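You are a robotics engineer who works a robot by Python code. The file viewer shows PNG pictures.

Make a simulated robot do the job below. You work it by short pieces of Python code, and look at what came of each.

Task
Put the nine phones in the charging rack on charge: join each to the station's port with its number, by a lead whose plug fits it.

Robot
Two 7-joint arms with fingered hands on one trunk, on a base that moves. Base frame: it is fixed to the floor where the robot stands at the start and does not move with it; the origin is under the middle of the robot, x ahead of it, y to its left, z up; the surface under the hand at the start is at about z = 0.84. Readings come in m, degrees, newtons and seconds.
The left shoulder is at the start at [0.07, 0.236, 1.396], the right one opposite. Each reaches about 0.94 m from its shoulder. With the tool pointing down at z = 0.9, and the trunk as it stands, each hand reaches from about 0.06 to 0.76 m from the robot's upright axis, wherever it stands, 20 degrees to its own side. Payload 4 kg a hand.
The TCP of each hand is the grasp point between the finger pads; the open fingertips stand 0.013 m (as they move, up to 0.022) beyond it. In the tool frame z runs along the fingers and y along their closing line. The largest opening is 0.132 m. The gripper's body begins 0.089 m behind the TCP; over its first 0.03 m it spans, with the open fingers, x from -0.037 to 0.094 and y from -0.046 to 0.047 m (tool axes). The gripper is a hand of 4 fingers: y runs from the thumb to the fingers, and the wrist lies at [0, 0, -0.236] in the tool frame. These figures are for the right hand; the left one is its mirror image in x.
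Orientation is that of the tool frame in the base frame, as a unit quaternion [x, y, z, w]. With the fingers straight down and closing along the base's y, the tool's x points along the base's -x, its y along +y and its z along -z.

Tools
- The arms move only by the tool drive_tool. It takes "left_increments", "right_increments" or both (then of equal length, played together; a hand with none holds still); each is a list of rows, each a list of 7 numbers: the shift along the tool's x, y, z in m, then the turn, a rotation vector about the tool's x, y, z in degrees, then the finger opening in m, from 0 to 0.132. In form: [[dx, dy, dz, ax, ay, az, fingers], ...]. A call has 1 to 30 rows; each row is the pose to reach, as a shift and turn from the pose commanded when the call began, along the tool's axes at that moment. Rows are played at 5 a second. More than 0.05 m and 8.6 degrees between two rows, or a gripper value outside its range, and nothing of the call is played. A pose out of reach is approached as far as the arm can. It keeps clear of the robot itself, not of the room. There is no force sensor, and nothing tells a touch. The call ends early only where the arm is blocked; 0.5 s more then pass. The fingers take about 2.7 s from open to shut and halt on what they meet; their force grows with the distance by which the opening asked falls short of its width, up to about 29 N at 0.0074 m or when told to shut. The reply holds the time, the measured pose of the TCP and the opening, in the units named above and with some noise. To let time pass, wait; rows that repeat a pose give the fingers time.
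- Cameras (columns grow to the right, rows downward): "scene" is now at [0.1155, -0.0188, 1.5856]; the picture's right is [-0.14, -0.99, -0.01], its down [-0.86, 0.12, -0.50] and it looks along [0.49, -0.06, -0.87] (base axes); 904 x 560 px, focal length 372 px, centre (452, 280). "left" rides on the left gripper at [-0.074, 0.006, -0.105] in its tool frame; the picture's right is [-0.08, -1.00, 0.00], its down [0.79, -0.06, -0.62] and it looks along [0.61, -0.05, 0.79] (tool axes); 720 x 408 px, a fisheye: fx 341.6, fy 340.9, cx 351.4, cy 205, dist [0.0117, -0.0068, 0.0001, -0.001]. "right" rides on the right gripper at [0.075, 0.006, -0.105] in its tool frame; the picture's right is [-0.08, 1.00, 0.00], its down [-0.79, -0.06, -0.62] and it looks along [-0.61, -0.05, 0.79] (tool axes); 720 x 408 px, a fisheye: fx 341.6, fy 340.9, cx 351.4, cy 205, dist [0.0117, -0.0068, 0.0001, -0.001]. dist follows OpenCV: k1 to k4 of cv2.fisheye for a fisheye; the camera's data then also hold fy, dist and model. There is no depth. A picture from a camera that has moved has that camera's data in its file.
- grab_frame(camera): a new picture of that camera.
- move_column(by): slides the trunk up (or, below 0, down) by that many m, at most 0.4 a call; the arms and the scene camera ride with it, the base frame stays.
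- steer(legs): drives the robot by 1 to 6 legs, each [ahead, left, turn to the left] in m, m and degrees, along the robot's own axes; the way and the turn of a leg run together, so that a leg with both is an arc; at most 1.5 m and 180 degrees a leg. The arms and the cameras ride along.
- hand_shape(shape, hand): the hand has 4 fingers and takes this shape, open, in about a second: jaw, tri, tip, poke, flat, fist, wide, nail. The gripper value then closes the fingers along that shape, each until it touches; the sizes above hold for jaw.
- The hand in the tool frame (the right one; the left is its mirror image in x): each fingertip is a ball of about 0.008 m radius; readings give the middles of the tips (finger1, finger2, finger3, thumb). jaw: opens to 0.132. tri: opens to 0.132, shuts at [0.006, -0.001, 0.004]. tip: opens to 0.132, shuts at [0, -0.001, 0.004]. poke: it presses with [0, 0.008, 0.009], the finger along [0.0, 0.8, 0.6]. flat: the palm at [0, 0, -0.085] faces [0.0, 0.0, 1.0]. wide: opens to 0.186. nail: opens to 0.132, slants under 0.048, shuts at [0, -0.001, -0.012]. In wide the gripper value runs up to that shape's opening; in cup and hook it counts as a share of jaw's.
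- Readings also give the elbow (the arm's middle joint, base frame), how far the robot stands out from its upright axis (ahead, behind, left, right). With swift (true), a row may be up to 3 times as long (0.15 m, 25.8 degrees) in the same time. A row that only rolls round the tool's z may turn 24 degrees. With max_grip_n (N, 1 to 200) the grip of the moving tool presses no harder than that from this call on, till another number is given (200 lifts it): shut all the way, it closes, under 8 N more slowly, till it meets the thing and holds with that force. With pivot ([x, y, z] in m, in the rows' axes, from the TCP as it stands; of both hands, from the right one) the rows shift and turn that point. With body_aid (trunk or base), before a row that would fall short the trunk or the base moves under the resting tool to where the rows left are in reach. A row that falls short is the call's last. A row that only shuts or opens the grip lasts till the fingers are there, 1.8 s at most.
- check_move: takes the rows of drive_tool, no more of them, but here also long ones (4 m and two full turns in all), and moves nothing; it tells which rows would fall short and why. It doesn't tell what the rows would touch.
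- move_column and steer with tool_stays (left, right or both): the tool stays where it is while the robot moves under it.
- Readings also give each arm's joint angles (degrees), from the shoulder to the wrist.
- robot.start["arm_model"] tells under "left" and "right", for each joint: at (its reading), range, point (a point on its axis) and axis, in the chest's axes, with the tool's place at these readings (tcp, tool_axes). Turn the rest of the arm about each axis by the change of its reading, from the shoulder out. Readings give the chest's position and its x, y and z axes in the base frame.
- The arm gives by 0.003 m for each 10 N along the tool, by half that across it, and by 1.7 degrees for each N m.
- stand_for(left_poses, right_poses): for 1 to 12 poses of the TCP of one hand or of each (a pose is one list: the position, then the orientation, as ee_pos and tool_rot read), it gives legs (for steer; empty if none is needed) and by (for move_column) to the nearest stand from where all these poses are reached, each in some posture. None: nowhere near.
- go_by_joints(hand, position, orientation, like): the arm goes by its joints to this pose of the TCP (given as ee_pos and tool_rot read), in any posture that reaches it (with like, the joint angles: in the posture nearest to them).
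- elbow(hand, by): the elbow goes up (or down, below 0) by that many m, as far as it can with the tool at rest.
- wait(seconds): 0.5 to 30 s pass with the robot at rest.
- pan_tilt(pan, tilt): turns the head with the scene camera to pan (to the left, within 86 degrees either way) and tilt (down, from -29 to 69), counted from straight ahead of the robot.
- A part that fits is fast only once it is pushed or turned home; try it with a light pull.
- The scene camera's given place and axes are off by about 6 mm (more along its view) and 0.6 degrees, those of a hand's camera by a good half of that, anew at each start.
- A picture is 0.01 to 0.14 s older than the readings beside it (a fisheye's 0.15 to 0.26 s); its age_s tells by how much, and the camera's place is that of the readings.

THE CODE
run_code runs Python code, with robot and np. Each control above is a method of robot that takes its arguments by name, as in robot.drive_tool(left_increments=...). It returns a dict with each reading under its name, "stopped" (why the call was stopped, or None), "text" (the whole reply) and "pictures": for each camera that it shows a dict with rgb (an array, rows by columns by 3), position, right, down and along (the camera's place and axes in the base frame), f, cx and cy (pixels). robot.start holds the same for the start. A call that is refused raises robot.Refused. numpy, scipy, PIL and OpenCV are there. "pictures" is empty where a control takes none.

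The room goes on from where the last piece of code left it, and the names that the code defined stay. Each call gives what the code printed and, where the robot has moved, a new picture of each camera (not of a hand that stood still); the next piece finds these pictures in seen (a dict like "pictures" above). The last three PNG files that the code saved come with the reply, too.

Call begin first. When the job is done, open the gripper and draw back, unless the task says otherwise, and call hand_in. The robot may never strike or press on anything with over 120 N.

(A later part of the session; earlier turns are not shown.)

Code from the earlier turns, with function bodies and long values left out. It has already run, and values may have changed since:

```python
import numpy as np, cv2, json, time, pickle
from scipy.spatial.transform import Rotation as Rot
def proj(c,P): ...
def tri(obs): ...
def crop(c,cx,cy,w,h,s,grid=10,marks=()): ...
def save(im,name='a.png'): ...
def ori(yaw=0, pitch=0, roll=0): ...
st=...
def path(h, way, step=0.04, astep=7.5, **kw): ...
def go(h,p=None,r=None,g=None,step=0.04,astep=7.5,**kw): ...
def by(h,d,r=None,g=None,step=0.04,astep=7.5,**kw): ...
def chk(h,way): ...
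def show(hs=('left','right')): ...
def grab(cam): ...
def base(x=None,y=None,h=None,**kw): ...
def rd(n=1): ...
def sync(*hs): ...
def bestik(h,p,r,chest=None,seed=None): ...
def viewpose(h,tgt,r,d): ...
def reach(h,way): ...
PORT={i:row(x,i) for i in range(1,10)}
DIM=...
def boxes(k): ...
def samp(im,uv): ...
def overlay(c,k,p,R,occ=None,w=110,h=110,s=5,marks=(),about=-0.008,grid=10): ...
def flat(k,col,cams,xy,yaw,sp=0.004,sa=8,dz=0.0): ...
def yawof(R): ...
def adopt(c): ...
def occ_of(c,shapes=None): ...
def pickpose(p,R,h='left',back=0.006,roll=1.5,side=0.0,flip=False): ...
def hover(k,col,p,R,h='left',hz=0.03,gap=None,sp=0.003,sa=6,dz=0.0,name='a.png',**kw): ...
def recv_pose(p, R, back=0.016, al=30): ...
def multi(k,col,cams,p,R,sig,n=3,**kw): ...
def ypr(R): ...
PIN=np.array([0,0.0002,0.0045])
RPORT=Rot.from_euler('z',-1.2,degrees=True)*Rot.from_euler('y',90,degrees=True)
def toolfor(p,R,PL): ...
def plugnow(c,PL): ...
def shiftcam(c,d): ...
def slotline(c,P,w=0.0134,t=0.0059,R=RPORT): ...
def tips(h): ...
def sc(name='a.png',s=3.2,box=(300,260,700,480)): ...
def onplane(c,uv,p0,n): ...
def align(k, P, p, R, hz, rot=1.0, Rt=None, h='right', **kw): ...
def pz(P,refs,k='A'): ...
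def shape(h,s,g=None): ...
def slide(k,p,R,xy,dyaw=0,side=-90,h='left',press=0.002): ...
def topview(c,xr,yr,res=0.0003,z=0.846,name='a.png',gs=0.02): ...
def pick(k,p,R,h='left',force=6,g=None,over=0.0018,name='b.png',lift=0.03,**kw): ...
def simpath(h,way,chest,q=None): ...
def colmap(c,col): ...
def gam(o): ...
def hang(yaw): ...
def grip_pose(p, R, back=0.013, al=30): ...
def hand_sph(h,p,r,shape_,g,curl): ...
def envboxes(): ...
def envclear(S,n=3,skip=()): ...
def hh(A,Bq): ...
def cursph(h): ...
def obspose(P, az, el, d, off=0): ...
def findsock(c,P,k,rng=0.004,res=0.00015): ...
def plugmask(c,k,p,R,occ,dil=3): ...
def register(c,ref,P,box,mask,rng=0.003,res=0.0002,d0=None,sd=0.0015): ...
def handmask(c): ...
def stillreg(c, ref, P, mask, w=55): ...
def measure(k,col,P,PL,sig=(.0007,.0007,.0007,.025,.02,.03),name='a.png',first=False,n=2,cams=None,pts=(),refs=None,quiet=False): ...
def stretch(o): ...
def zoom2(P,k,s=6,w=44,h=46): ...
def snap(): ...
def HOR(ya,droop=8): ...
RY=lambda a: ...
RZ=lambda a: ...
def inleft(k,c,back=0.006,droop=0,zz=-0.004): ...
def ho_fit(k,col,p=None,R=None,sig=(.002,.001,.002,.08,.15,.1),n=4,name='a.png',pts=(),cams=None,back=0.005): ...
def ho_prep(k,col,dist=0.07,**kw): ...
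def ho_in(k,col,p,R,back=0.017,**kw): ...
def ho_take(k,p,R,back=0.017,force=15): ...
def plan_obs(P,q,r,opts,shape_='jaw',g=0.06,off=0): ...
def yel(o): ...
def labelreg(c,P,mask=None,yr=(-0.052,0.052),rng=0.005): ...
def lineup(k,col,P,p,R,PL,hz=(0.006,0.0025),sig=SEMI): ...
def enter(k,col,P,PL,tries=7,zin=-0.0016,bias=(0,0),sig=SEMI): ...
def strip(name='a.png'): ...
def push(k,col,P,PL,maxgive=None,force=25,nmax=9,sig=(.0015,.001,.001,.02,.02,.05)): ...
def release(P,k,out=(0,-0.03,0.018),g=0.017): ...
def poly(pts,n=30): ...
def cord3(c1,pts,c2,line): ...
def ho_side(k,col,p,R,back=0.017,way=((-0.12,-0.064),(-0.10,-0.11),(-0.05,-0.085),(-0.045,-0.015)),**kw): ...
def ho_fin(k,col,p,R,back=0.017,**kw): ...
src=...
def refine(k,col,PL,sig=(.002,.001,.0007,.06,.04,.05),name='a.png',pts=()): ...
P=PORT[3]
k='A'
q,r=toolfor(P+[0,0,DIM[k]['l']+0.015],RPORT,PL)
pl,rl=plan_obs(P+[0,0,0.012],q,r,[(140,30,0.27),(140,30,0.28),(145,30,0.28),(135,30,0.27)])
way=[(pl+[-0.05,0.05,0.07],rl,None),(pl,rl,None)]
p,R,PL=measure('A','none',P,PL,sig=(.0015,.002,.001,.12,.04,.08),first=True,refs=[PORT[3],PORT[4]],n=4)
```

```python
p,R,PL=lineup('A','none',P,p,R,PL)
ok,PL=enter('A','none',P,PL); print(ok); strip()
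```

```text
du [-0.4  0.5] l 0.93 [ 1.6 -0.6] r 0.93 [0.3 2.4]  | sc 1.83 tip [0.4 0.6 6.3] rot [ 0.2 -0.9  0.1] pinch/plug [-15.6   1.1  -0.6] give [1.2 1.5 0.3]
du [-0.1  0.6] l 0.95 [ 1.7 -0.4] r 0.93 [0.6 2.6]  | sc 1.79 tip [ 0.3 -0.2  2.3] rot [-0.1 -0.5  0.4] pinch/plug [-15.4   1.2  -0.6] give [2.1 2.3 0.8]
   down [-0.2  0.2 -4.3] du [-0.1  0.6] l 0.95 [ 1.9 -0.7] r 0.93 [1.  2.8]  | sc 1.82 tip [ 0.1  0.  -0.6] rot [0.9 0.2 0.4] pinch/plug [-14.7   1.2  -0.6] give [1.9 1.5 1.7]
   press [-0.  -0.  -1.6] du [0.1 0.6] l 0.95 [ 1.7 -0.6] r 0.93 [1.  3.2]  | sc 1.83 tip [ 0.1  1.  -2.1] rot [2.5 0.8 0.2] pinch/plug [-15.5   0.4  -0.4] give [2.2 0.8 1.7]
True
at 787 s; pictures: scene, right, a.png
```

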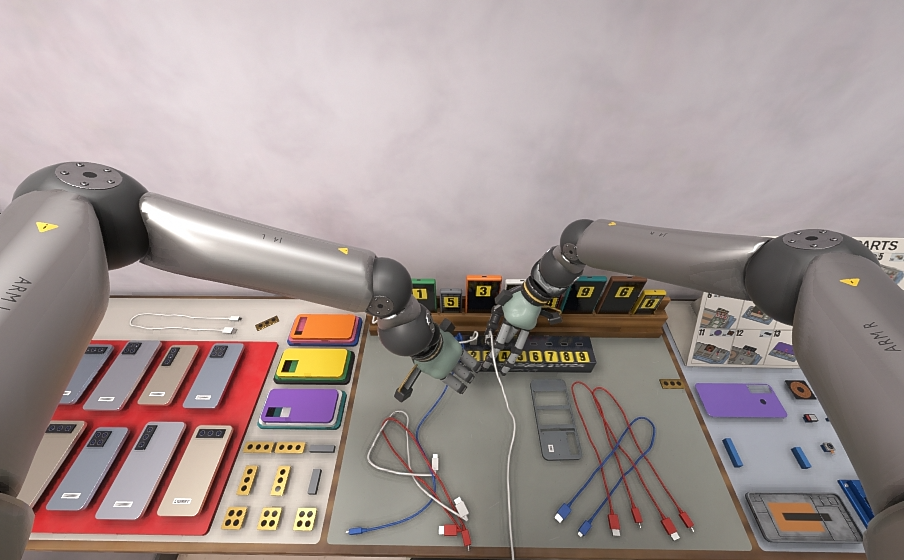

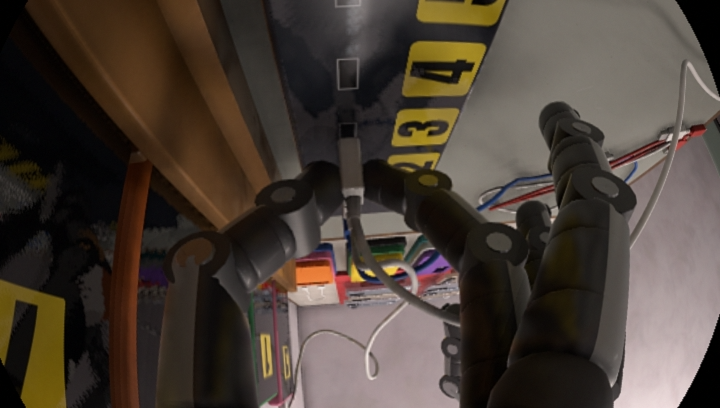

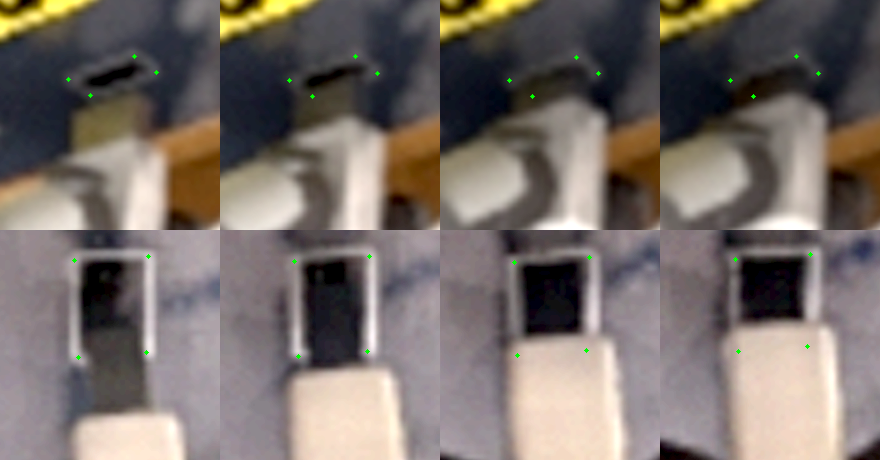

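```python
PL=push('A','none',P,PL); strip()
```

```text
du [-0.1  0.7] l 0.95 [ 1.6 -0.5] r 0.93 [1.2 3.2]  | sc 1.81 tip [ 0.1  1.2 -2.3] rot [3.5 0.2 0.4] pinch/plug [-15.1  -0.    0.1] give [ 2.3 -0.6  2.2]
du [0.2 0.6] l 0.94 [ 3.7 -1.2] r 0.92 [0.9 2.6]  | sc 1.90 tip [ 0.   0.6 -3.4] rot [1.3 0.4 0.3] pinch/plug [-14.7   0.8   0.1] give [2.5 0.4 3.3]
du [0.3 0.6] l 0.94 [ 3.6 -1.2] r 0.93 [0.8 3.7]  | sc 1.80 tip [-0.2  0.8 -4.4] rot [0.2 0.1 0.1] pinch/plug [-14.9   0.4   0.3] give [2.  0.3 4.3]
du [0.3 0.6] l 0.94 [ 3.6 -1.1] r 0.90 [-0.   3.9]  | sc 1.80 tip [-0.3  0.9 -5.3] rot [-0.7  0.7 -0.5] pinch/plug [-14.1   0.8   0.4] give [4.1 0.4 5.1]
du [0.4 0.6] l 0.93 [ 3.4 -1. ] r 0.91 [0.1 2.6]  | sc 1.48 tip [-0.  -0.3 -9. ] rot [-1.8 -0.1 -0.6] pinch/plug [-14.7   1.3   0.3] give [3.  2.  3.4]
du [0.7 0.4] l 0.93 [ 3.6 -1.3] r 0.91 [-0.1  3.1]  | sc 1.55 tip [-0.1 -0.3 -9. ] rot [-1.5  0.1 -1.1] pinch/plug [-14.    1.1   0.4] give [3.5 1.  5.6]
du [0.7 0.5] l 0.93 [ 2.9 -1.9] r 0.91 [0.2 3. ]  | sc 1.55 tip [-0.4  0.1 -9. ] rot [-0.5  0.9  0.1] pinch/plug [-14.1   0.5   0.7] give [3.6 1.  7.1]
du [0.6 0.6] l 0.93 [ 2.9 -1.8] r 0.91 [0.2 2.8]  | sc 1.56 tip [-0.6  0.5 -9. ] rot [0.6 0.9 0.8] pinch/plug [-13.9   0.5   0.7] give [3.4 0.9 9.1]
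du [0.8 0.5] l 0.93 [ 1.7 -1.8] r 0.90 [0.5 3.1]  | sc 1.54 tip [-0.9  0.7 -9.1] rot [0.8 1.3 1. ] pinch/plug [-13.4   0.8   1. ] give [ 2.8  0.2 10.3]
at 795 s; pictures: scene, right, a.png
```

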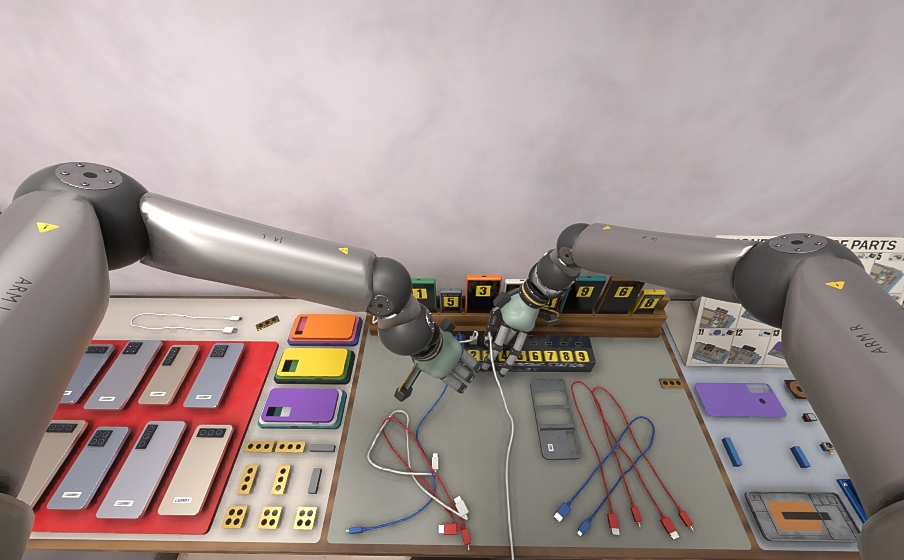

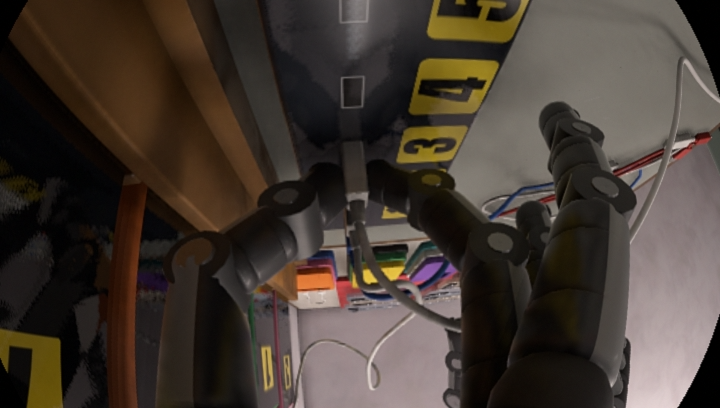

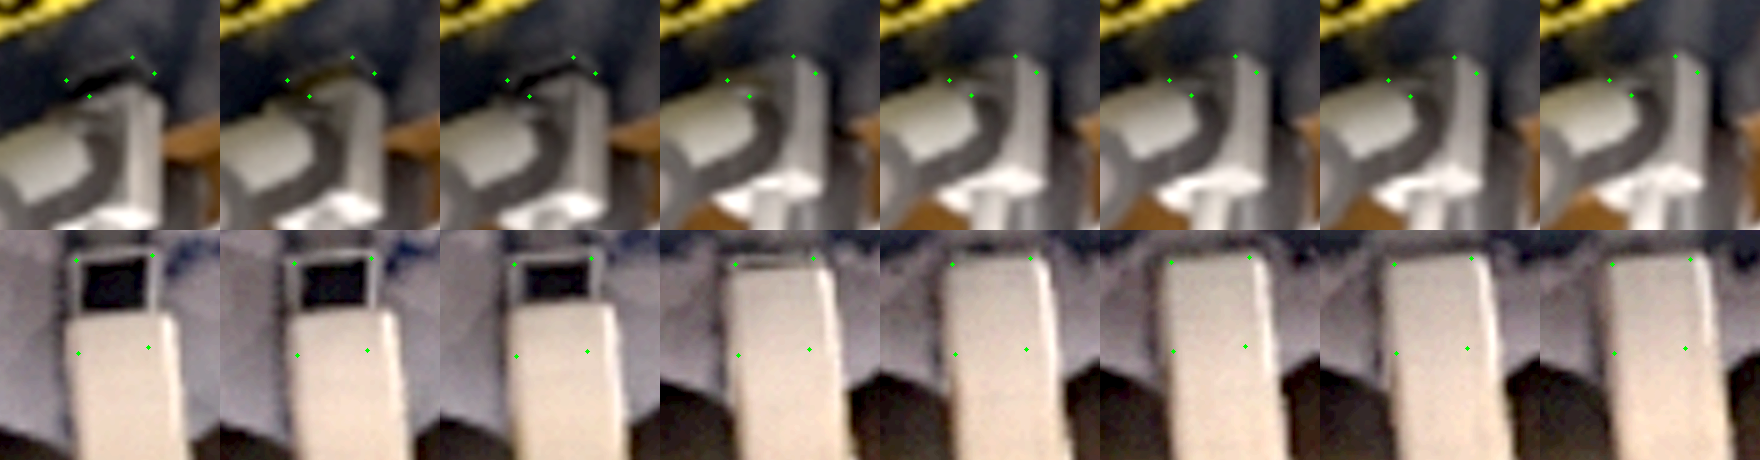

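```python
release(P,'A'); st.port.add(3)
sync(); by('right',[-0.02,-0.05,0.08],step=0.02); by('left',[-0.05,0.04,0.08],step=0.02)
go('right',[0.55,-0.30,1.12],step=0.03)
print(base(-0.08,-0.04,0,tool_stays='both'))
c=sc('a.png',s=3.4,box=(280,220,640,500))
```

```text
[-0.0779 -0.047  -0.3   ]
at 809 s; pictures: scene, right, left, b.png, a.png
```

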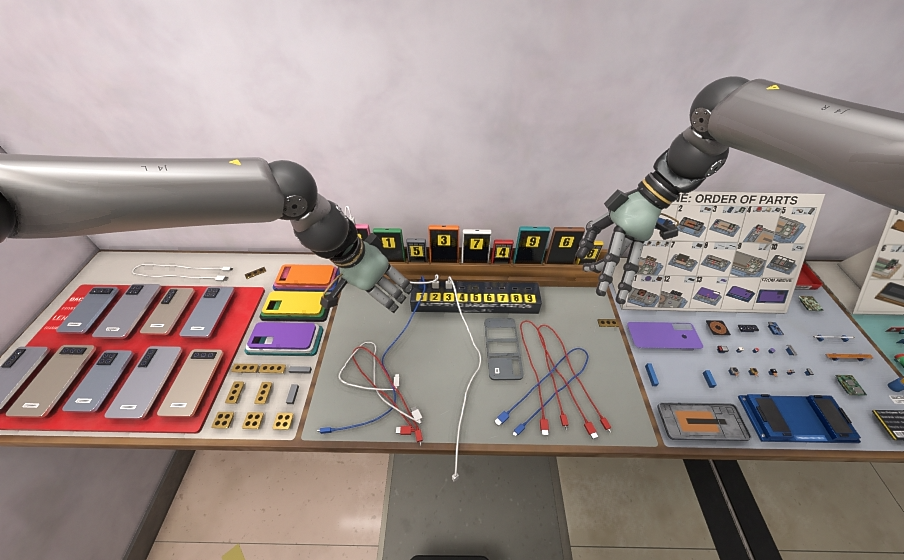

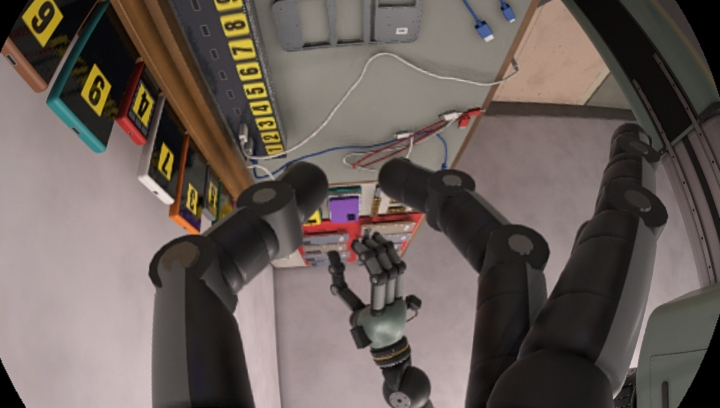

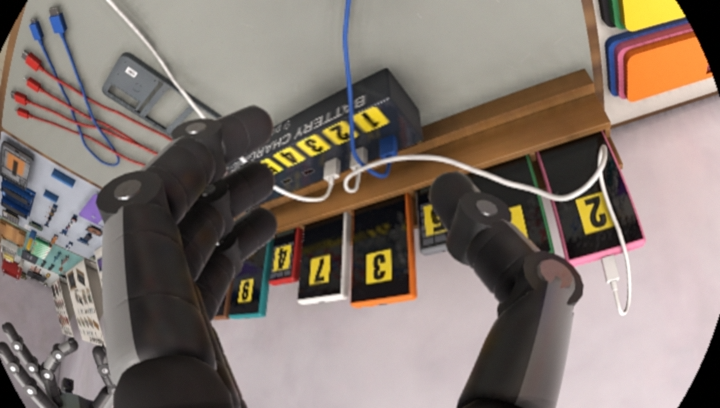

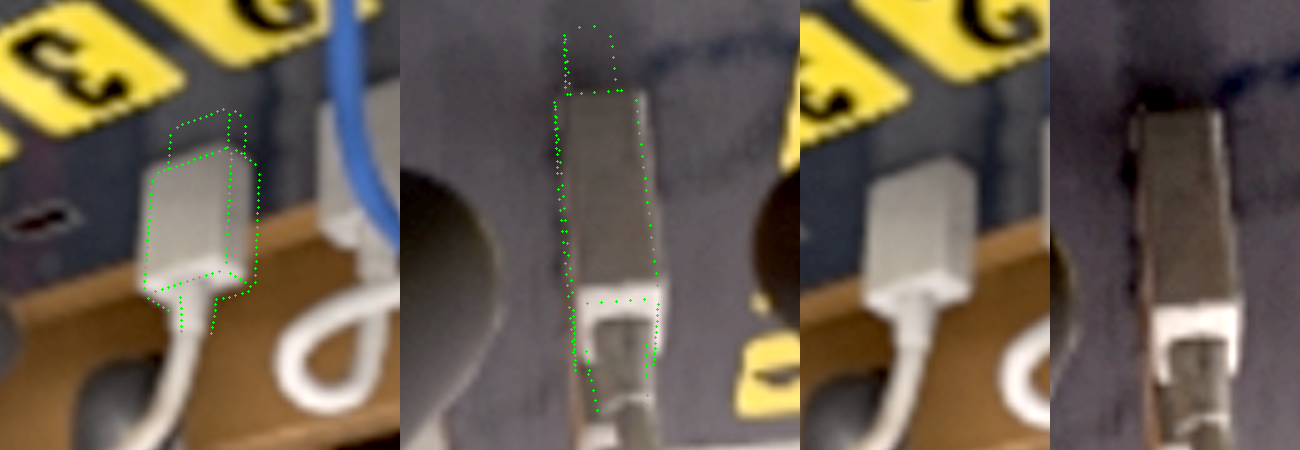

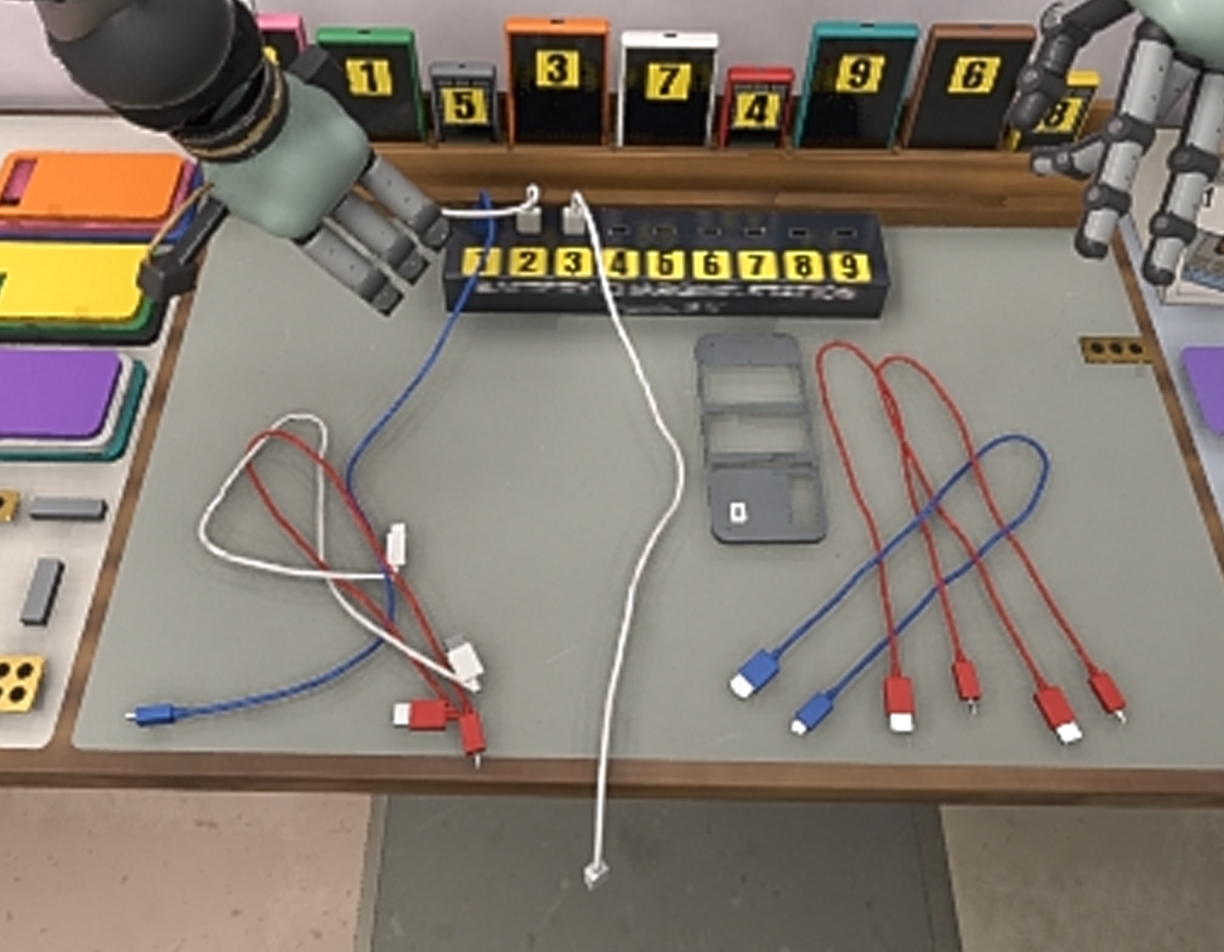

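```python
sync(); print(base(-0.10,-0.06,0,tool_stays='both'))
go('left',[0.42,0.06,1.03],ori(170,0)); shape('left','nail',0.06)
go('left',[0.36,0.02,0.95],ori(193,0),0.05)
c=look('left',2); p,R,s=flat('P','red',[c],(0.328,0.017),193); print(p,yawof(R),s)
p,R=hover('P','red',p,R,roll=3,back=0.005,gap=0.020)
```

```text
[-0.0929 -0.0578 -0.3   ]
[0.3179 0.0153 0.8455] -166.46030254682864 1.739327768206754
plug [0.3189 0.0147 0.8455] -166.1 score 1.45 moved [ 1.  -0.7  0. ]
at 819 s; pictures: scene, left, a.png
```

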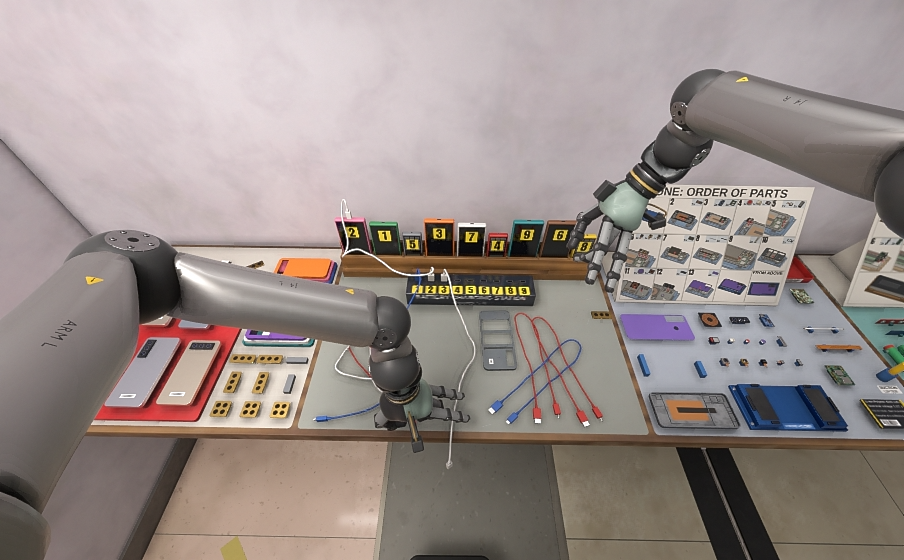

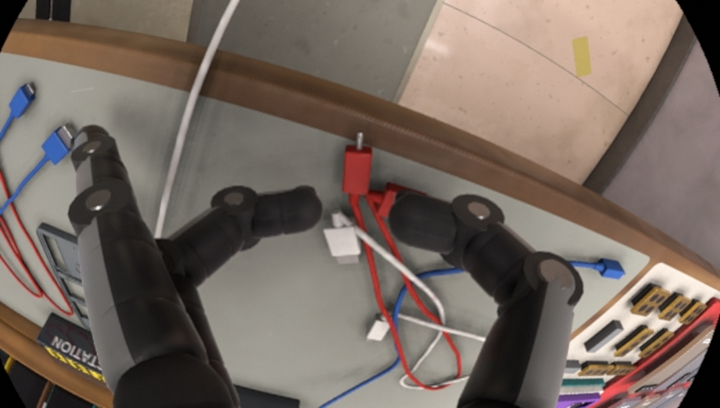

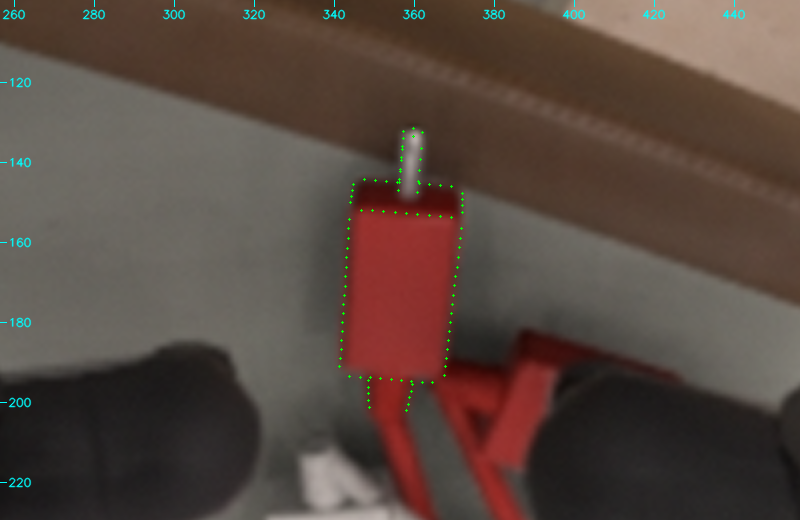

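```python
g=pick('P',p,R,roll=3,back=0.006); print(g)
```

```text
down [ 0.4 -0.1  0.1] [0.3253 0.0151 0.8383] (0.0203, [[-23, 102, -12], [0, 18, -11], [23, 101, -10], [0, -20, -14]])
shut (0.007, [[-23, 89, -2], [0, 10, -11], [23, 91, -3], [1, -14, -13]])
lifted (0.007, [[-23, 85, 0], [0, 10, -11], [23, 85, 0], [1, -14, -13]])
0.007
at 826 s; pictures: scene, left, b.png
```

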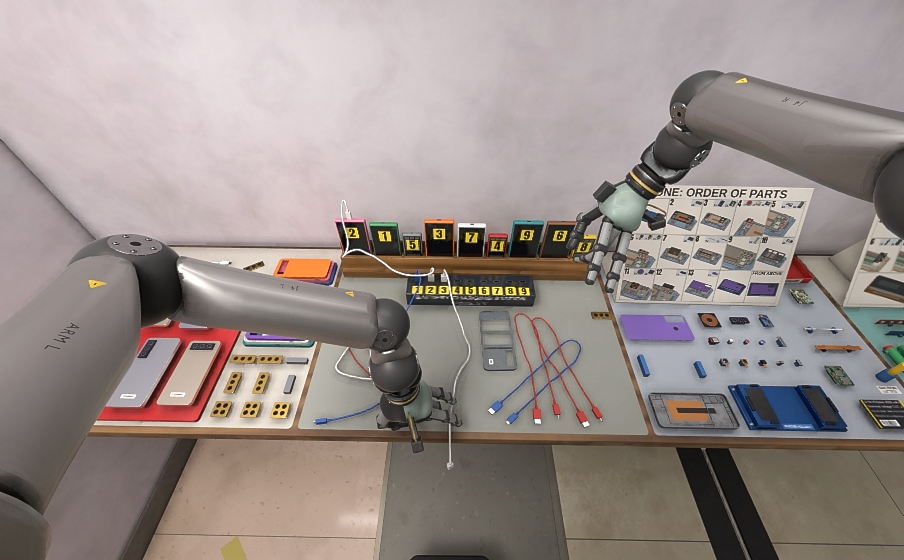

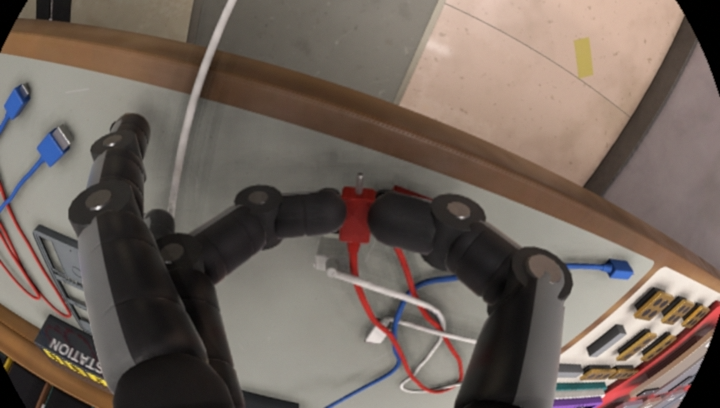

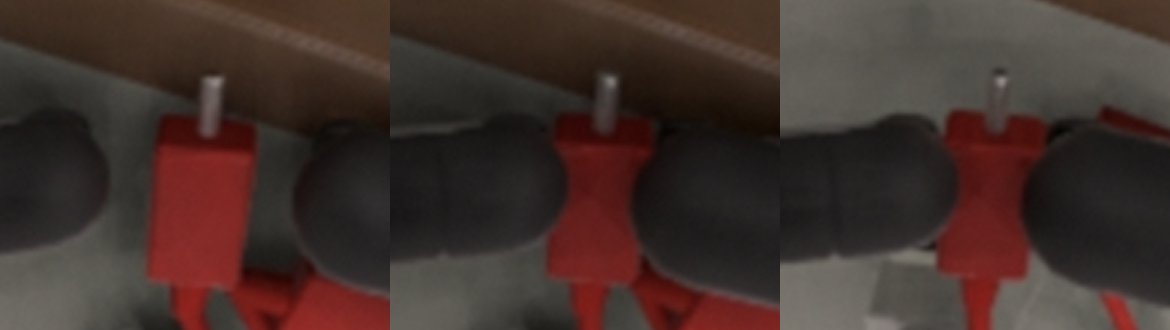

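```python
sync('left')
way=[([0.35,0.02,0.96],ori(160,0),None),([0.43,0.05,1.10],ori(100,10),None)]
print(chk('left',way)[:60]); path('left',way,step=0.012,astep=5)
print(tips('left')); c=sc('a.png',s=4,box=(260,200,540,460))
```

```text
every row is in reach
left fingertips at the last pose, as n
(0.0059, [[-24, 78, 3], [0, 10, -11], [23, 80, 3], [1, -14, -13]])
at 832 s; pictures: scene, left, a.png
```

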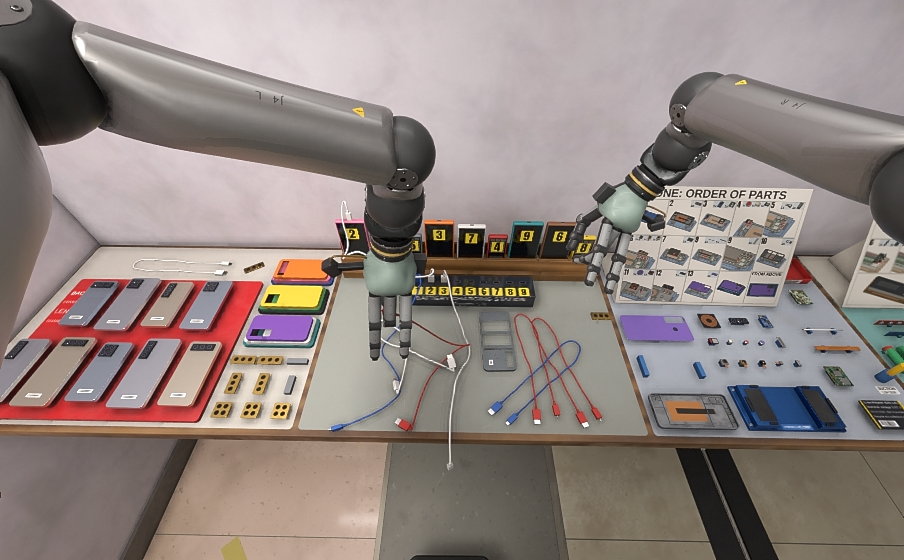

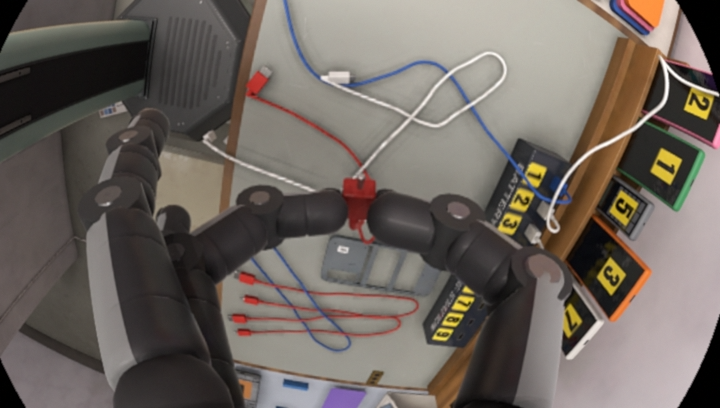

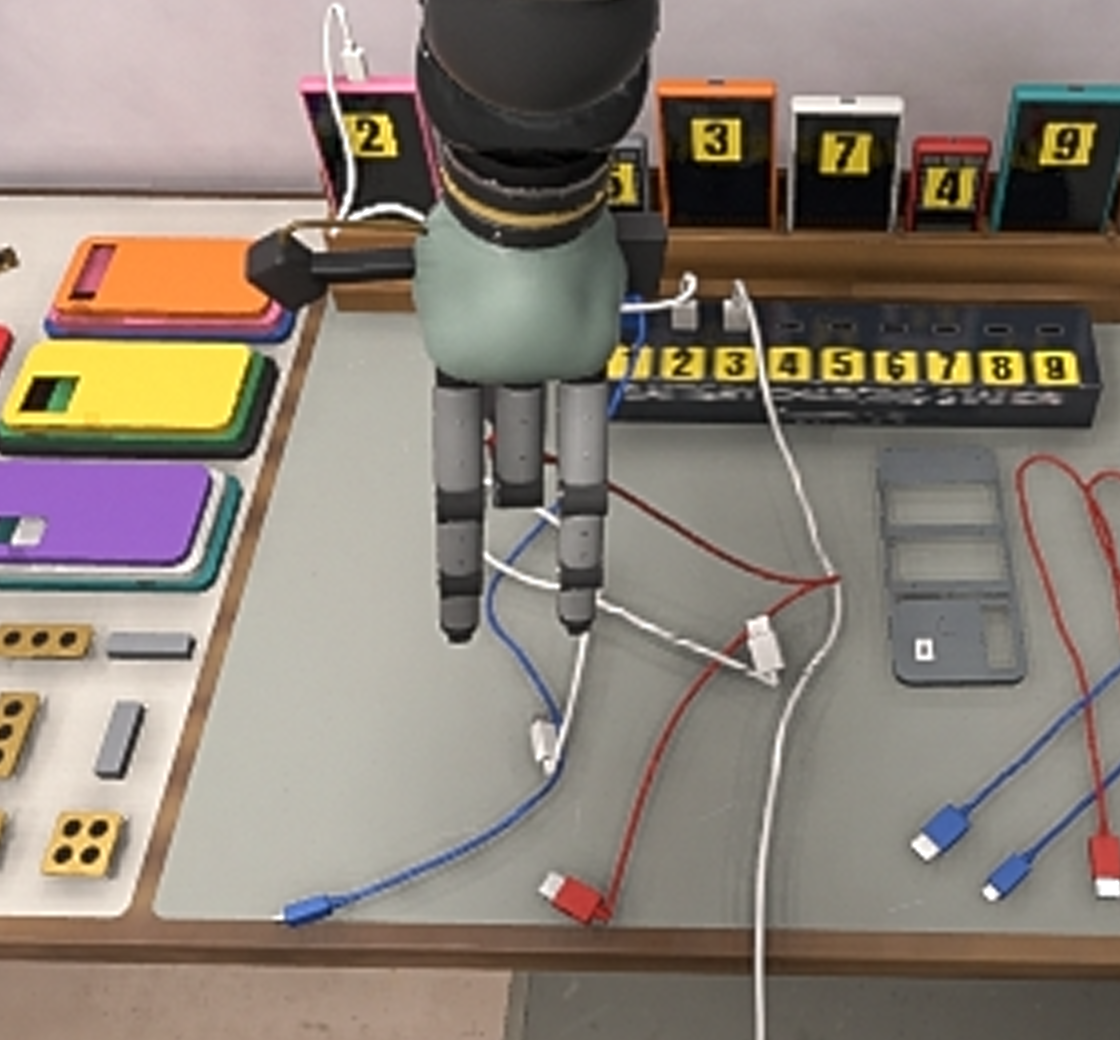

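```python
sync('left')
way=[([0.47,0.0,1.25],ori(50,25),None),([0.50,-0.02,1.34],ori(20,45),None)]
print(chk('left',way)[:60]); path('left',way,step=0.012,astep=5)
print(tips('left')); c=sc('a.png',s=4,box=(280,160,560,460))
```

```text
every row is in reach
left fingertips at the last pose, as n
(0.0058, [[-24, 78, 3], [0, 10, -11], [23, 80, 3], [1, -14, -13]])
at 837 s; pictures: scene, left, a.png
```

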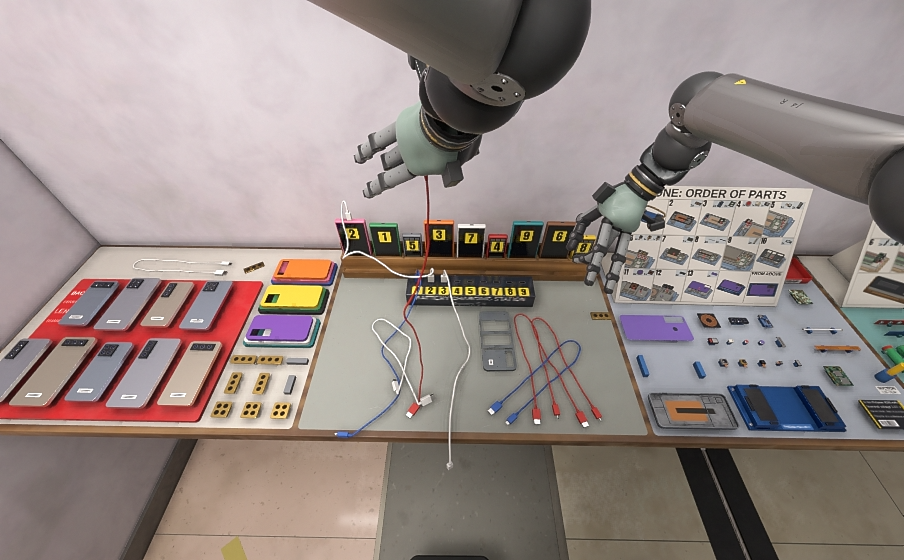

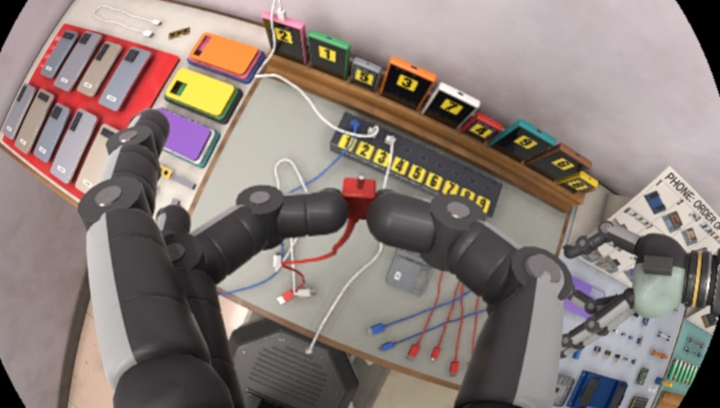

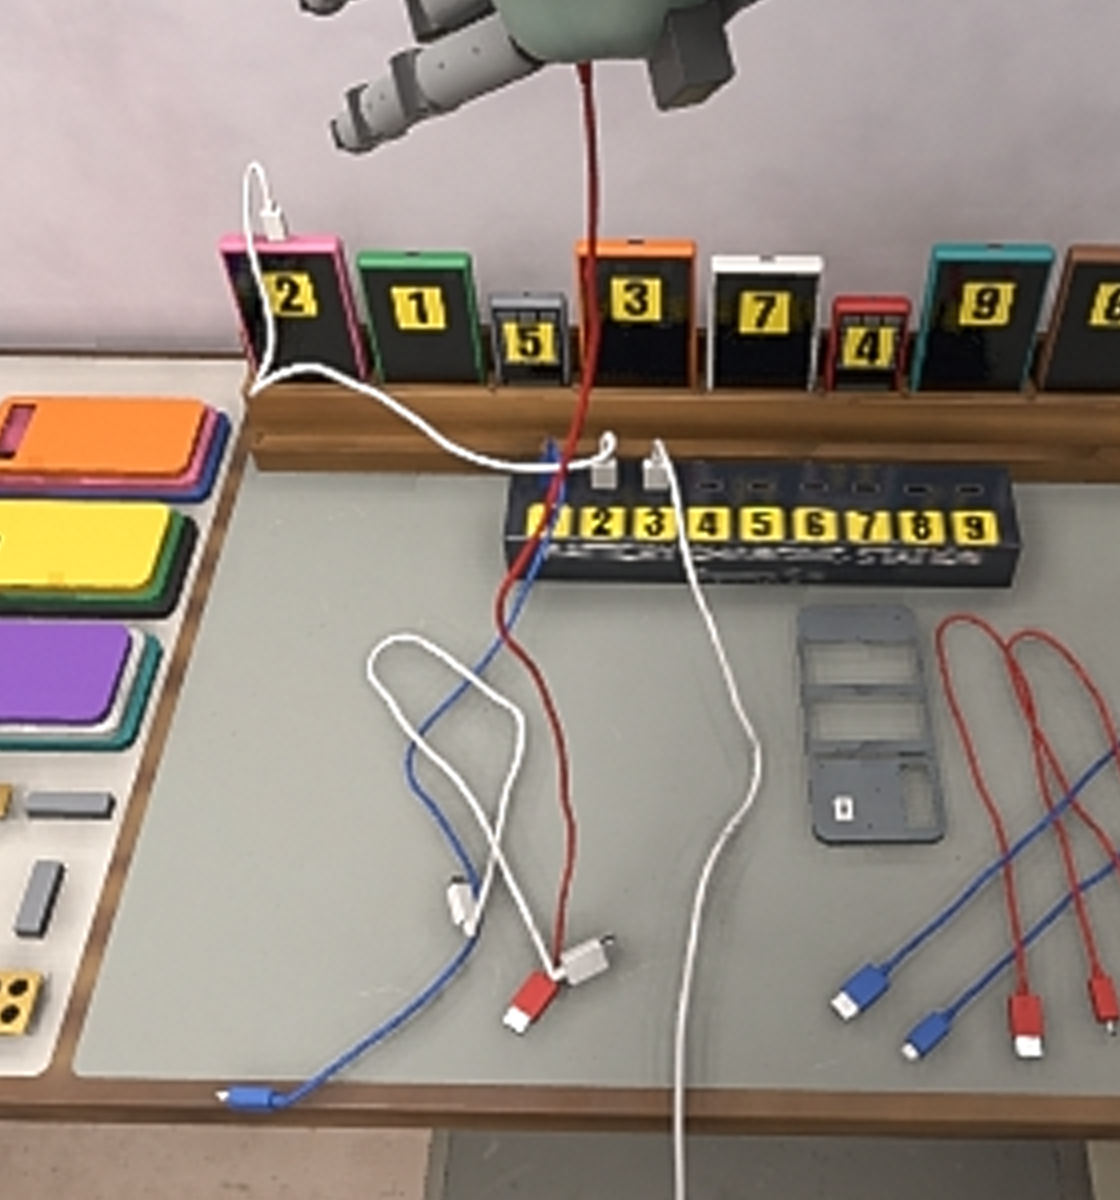

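```python
sync('left')
way=[([0.50,-0.04,1.42],ori(10,52),None),([0.52,-0.06,1.50],ori(0,58),None)]
print(chk('left',way)[:60]); path('left',way,step=0.008,astep=5); robot.wait(seconds=3); rd()
print(tips('left')); c=sc('a.png',s=4,box=(280,160,560,460)); show('left')
```

```text
every row is in reach
left fingertips at the last pose, as n
(0.0044, [[-23, 77, 4], [0, 9, -10], [22, 78, 4], [-1, -13, -12]])
left T [ 0.5206 -0.0595  1.5021] err mm [0.6 0.5 2.1] deg [-0.5  0.3  0.1] gap 0.0044 J [153.7, 8.4, -114.6, 103.3, -65.8, 0.3, -85.5] elb [0.14 0.2  1.72]
at 847 s; pictures: scene, left, a.png
```

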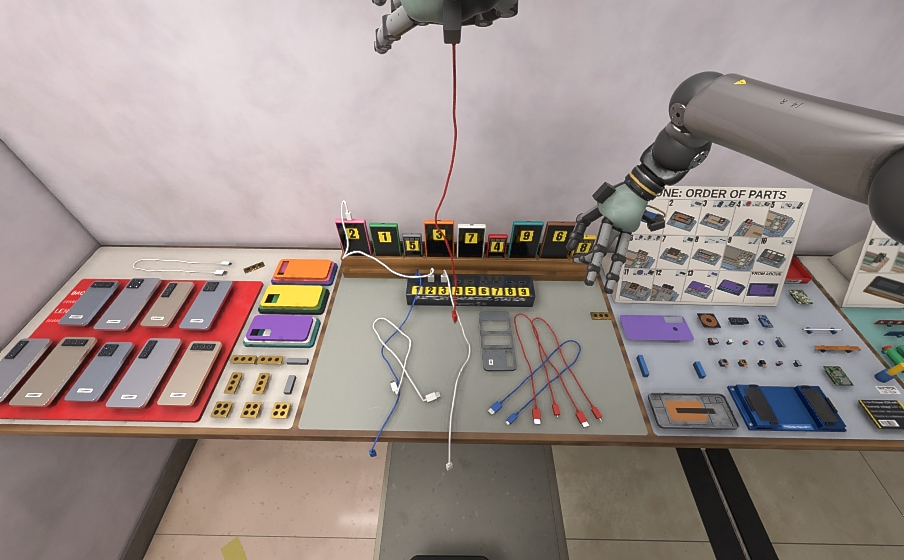

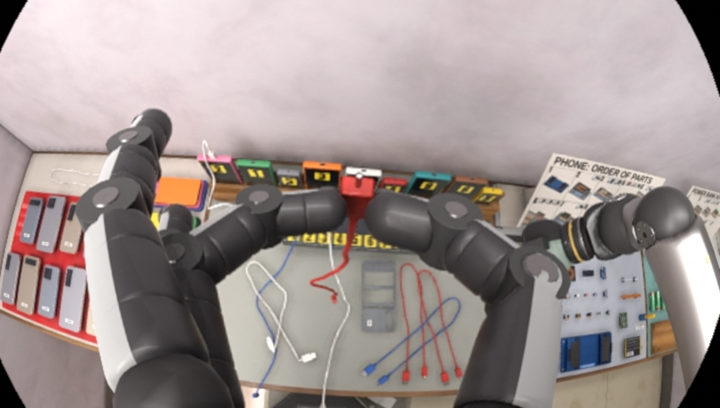

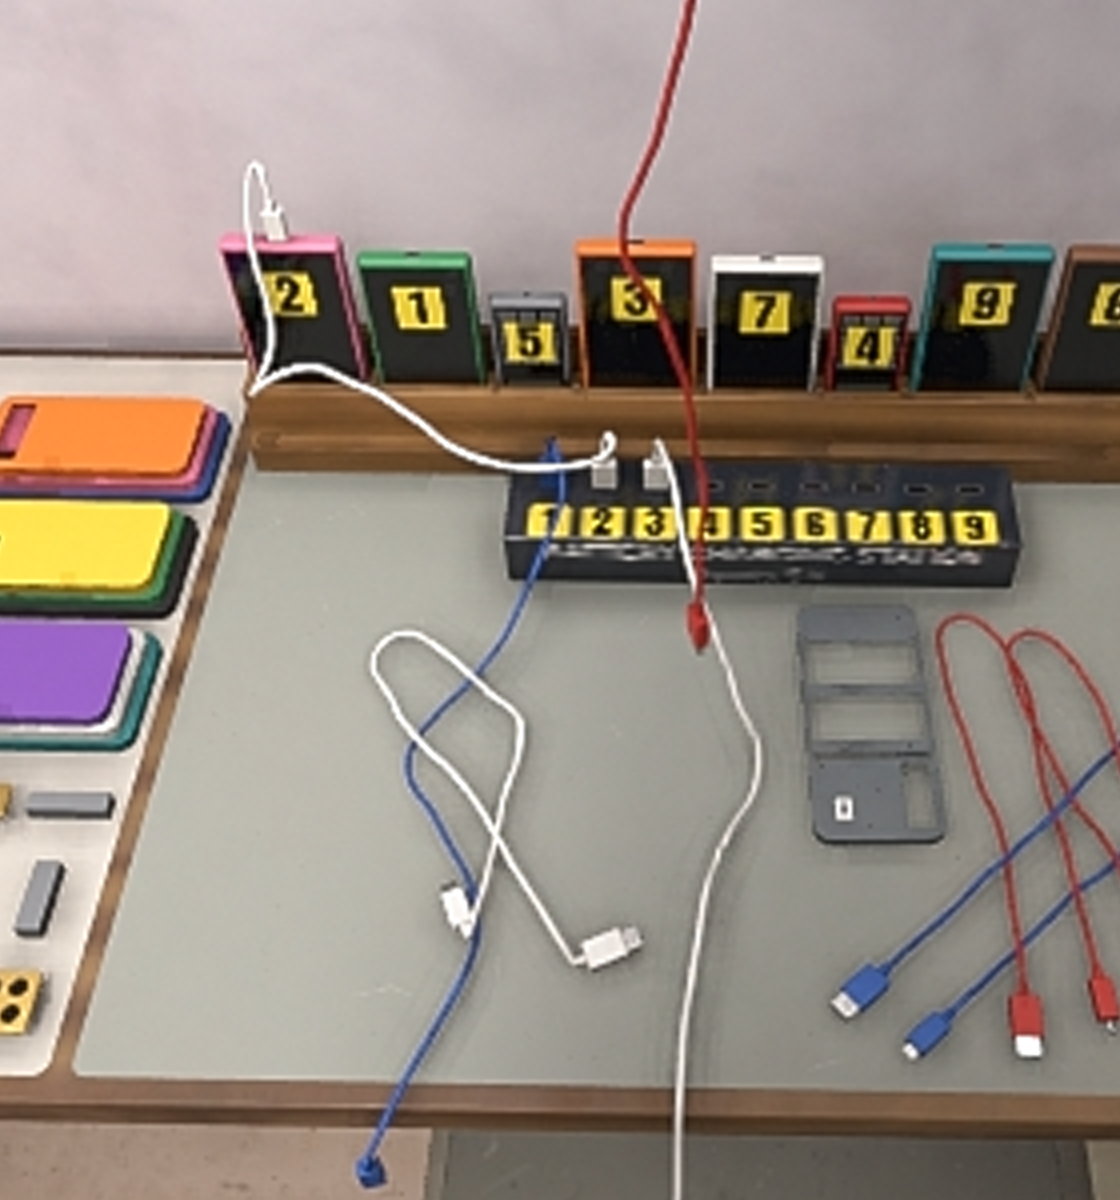

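```python
cs=grab('scene'); cl=grab('left')
tg,e=tri([(cs,(454.5,316)),(cl,(334,298))]); print(tg,e)
src='''
def redblob(c,uv,col='red',w=60):
    m=(colmap(c,col)>0.5).astype(np.uint8); d=cv2.distanceTransform(m,cv2.DIST_L2,5); x,y=int(uv[0]),int(uv[1])
    x0,y0=max(x-w,0),max(y-w,0); s=cv2.GaussianBlur(d,(0,0),2)[y0:y+w,x0:x+w]; i,j=np.unravel_index(s.argmax(),s.shape); return np.array([x0+j,y0+i],float)
def twoviews(tg,yaws=(60,110),d=0.21,pitch=30,g=0.03):
    cams=[]
    for yw in yaws:
        r=ori(yw,pitch); p=viewpose('right',tg,r,d); sync('right')
        if not reach('right',[(p,r)]): print('not reached',yw,chk('right',[(p,r)])[:300]); continue
        go('right',p,r,g,step=0.03); cams.append(look('right',2))
    save(np.hstack([stretch(crop(c,*proj(c,tg),120,120,4,10)) for c in cams]),'a.png')
    return cams
'''
exec(src); open('lib22.py','a').write(src)
cams=twoviews(tg)
```

```text
[ 0.5175 -0.0659  0.9749] [[0.2, -0.0], [-0.2, -0.0]]
at 853 s; pictures: scene, right, a.png
```

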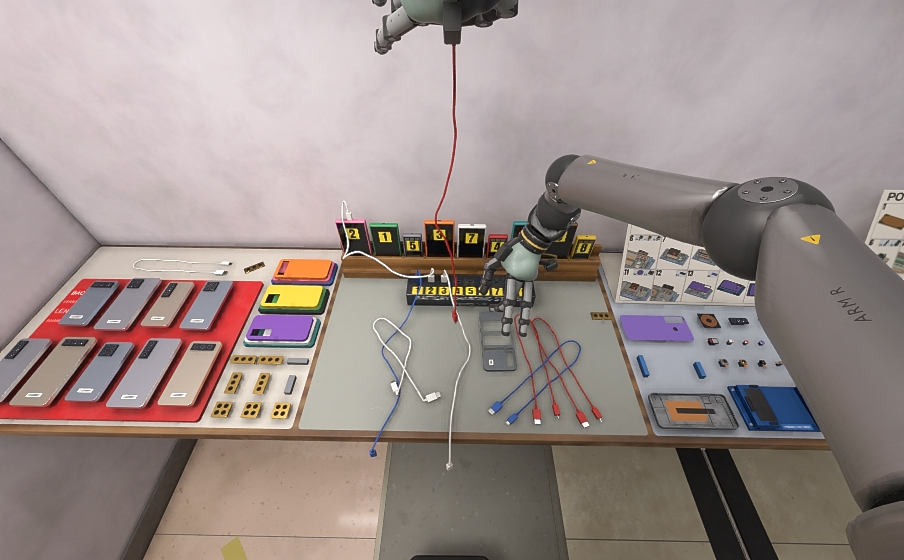

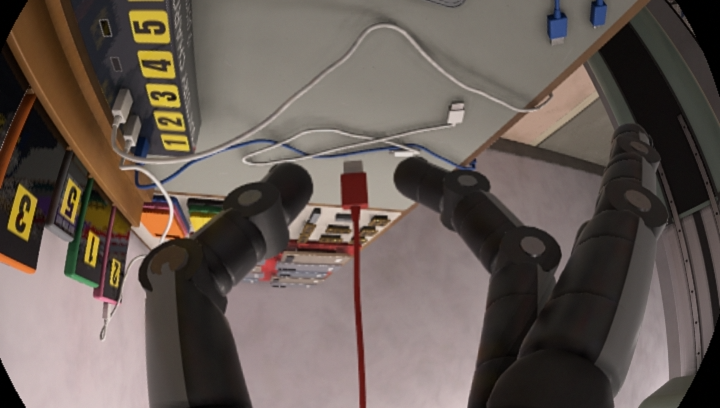

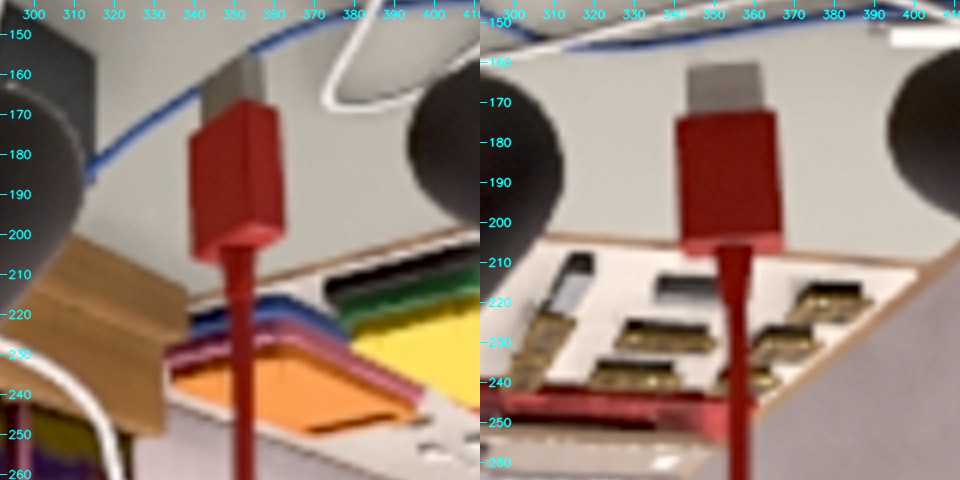

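```python
src='''
def hangfit(k,col,cams,tg,yaws=(-80,-50,-20,10,40,70),name='a.png',uvs=None):
    cen,e=tri([(c,redblob(c,proj(c,tg),col,30) if uvs is None else uv) for c,uv in zip(cams,uvs or cams)]); print('centre',cen,e)
    res=[multi(k,col if col!='white' else 'none',cams,cen+[0,0,-0.011],hang(y),(.002,.002,.002,.3,.15,.15),n=1) for y in yaws]
    p,R,s=max(res,key=lambda t:t[2]); p,R,s=multi(k,col if col!='white' else 'none',cams,p,R,(.001,.001,.001,.1,.06,.06),n=2)
    n=R.apply([0,0,1]); print('plug',p,'axis',np.round(R.apply([1,0,0]),2),'normal yaw',round(np.degrees(np.arctan2(n[1],n[0])),1),'sc %.2f'%s,[round(x[2],2) for x in res])
    if name: save(np.hstack([stretch(overlay(c,k,p,R,occ_of(c),w=90,h=90,s=5)) for c in cams]),name)
    return p,R
FLIP=Rot.from_euler('x',180,degrees=True)
'''
exec(src); open('lib22.py','a').write(src)
p,R=hangfit('A','red',cams,tg)
for Rr in (R,R*FLIP):
    q,r,sd=grip_pose(p,Rr,back=0.015); print(q,sd,bestik('right',q,r),chk('right',[(q-0.05*sd,r),(q,r)])[:50], envclear(hand_sph('right',q,r,'tip',0.03,None)))
```

```text
centre [ 0.5162 -0.0675  0.9668] [[0.4, 1.7], [0.3, -1.7]]
plug [ 0.5165 -0.0677  0.955 ] axis [-0.01  0.02 -1.  ] normal yaw -64.7 sc 4.41 [4.4, 4.4, 3.0, 2.71, 3.11, 4.38]
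[ 0.5148 -0.0692  0.9739] [-0.9043 -0.4269  0.    ] (array([  77.,   25., -101.,   94.,  -47.,  -31.,   33.]), 0.0, 37) every row is in reach
right fingertips at the last [(110, 'table'), (128, 'station'), (158, 'plug3')]
[ 0.5186 -0.0669  0.9739] [ 0.9043  0.4269 -0.    ] (array([  85.,  -18., -147.,   18.,    1.,   96.,  -94.]), 0.2804, 0) right hand would fall short: row 1, 2 (row 1: join [(90, 'station'), (98, 'plug2'), (99, 'plug3')]
at 853 s; pictures: scene, a.png
```

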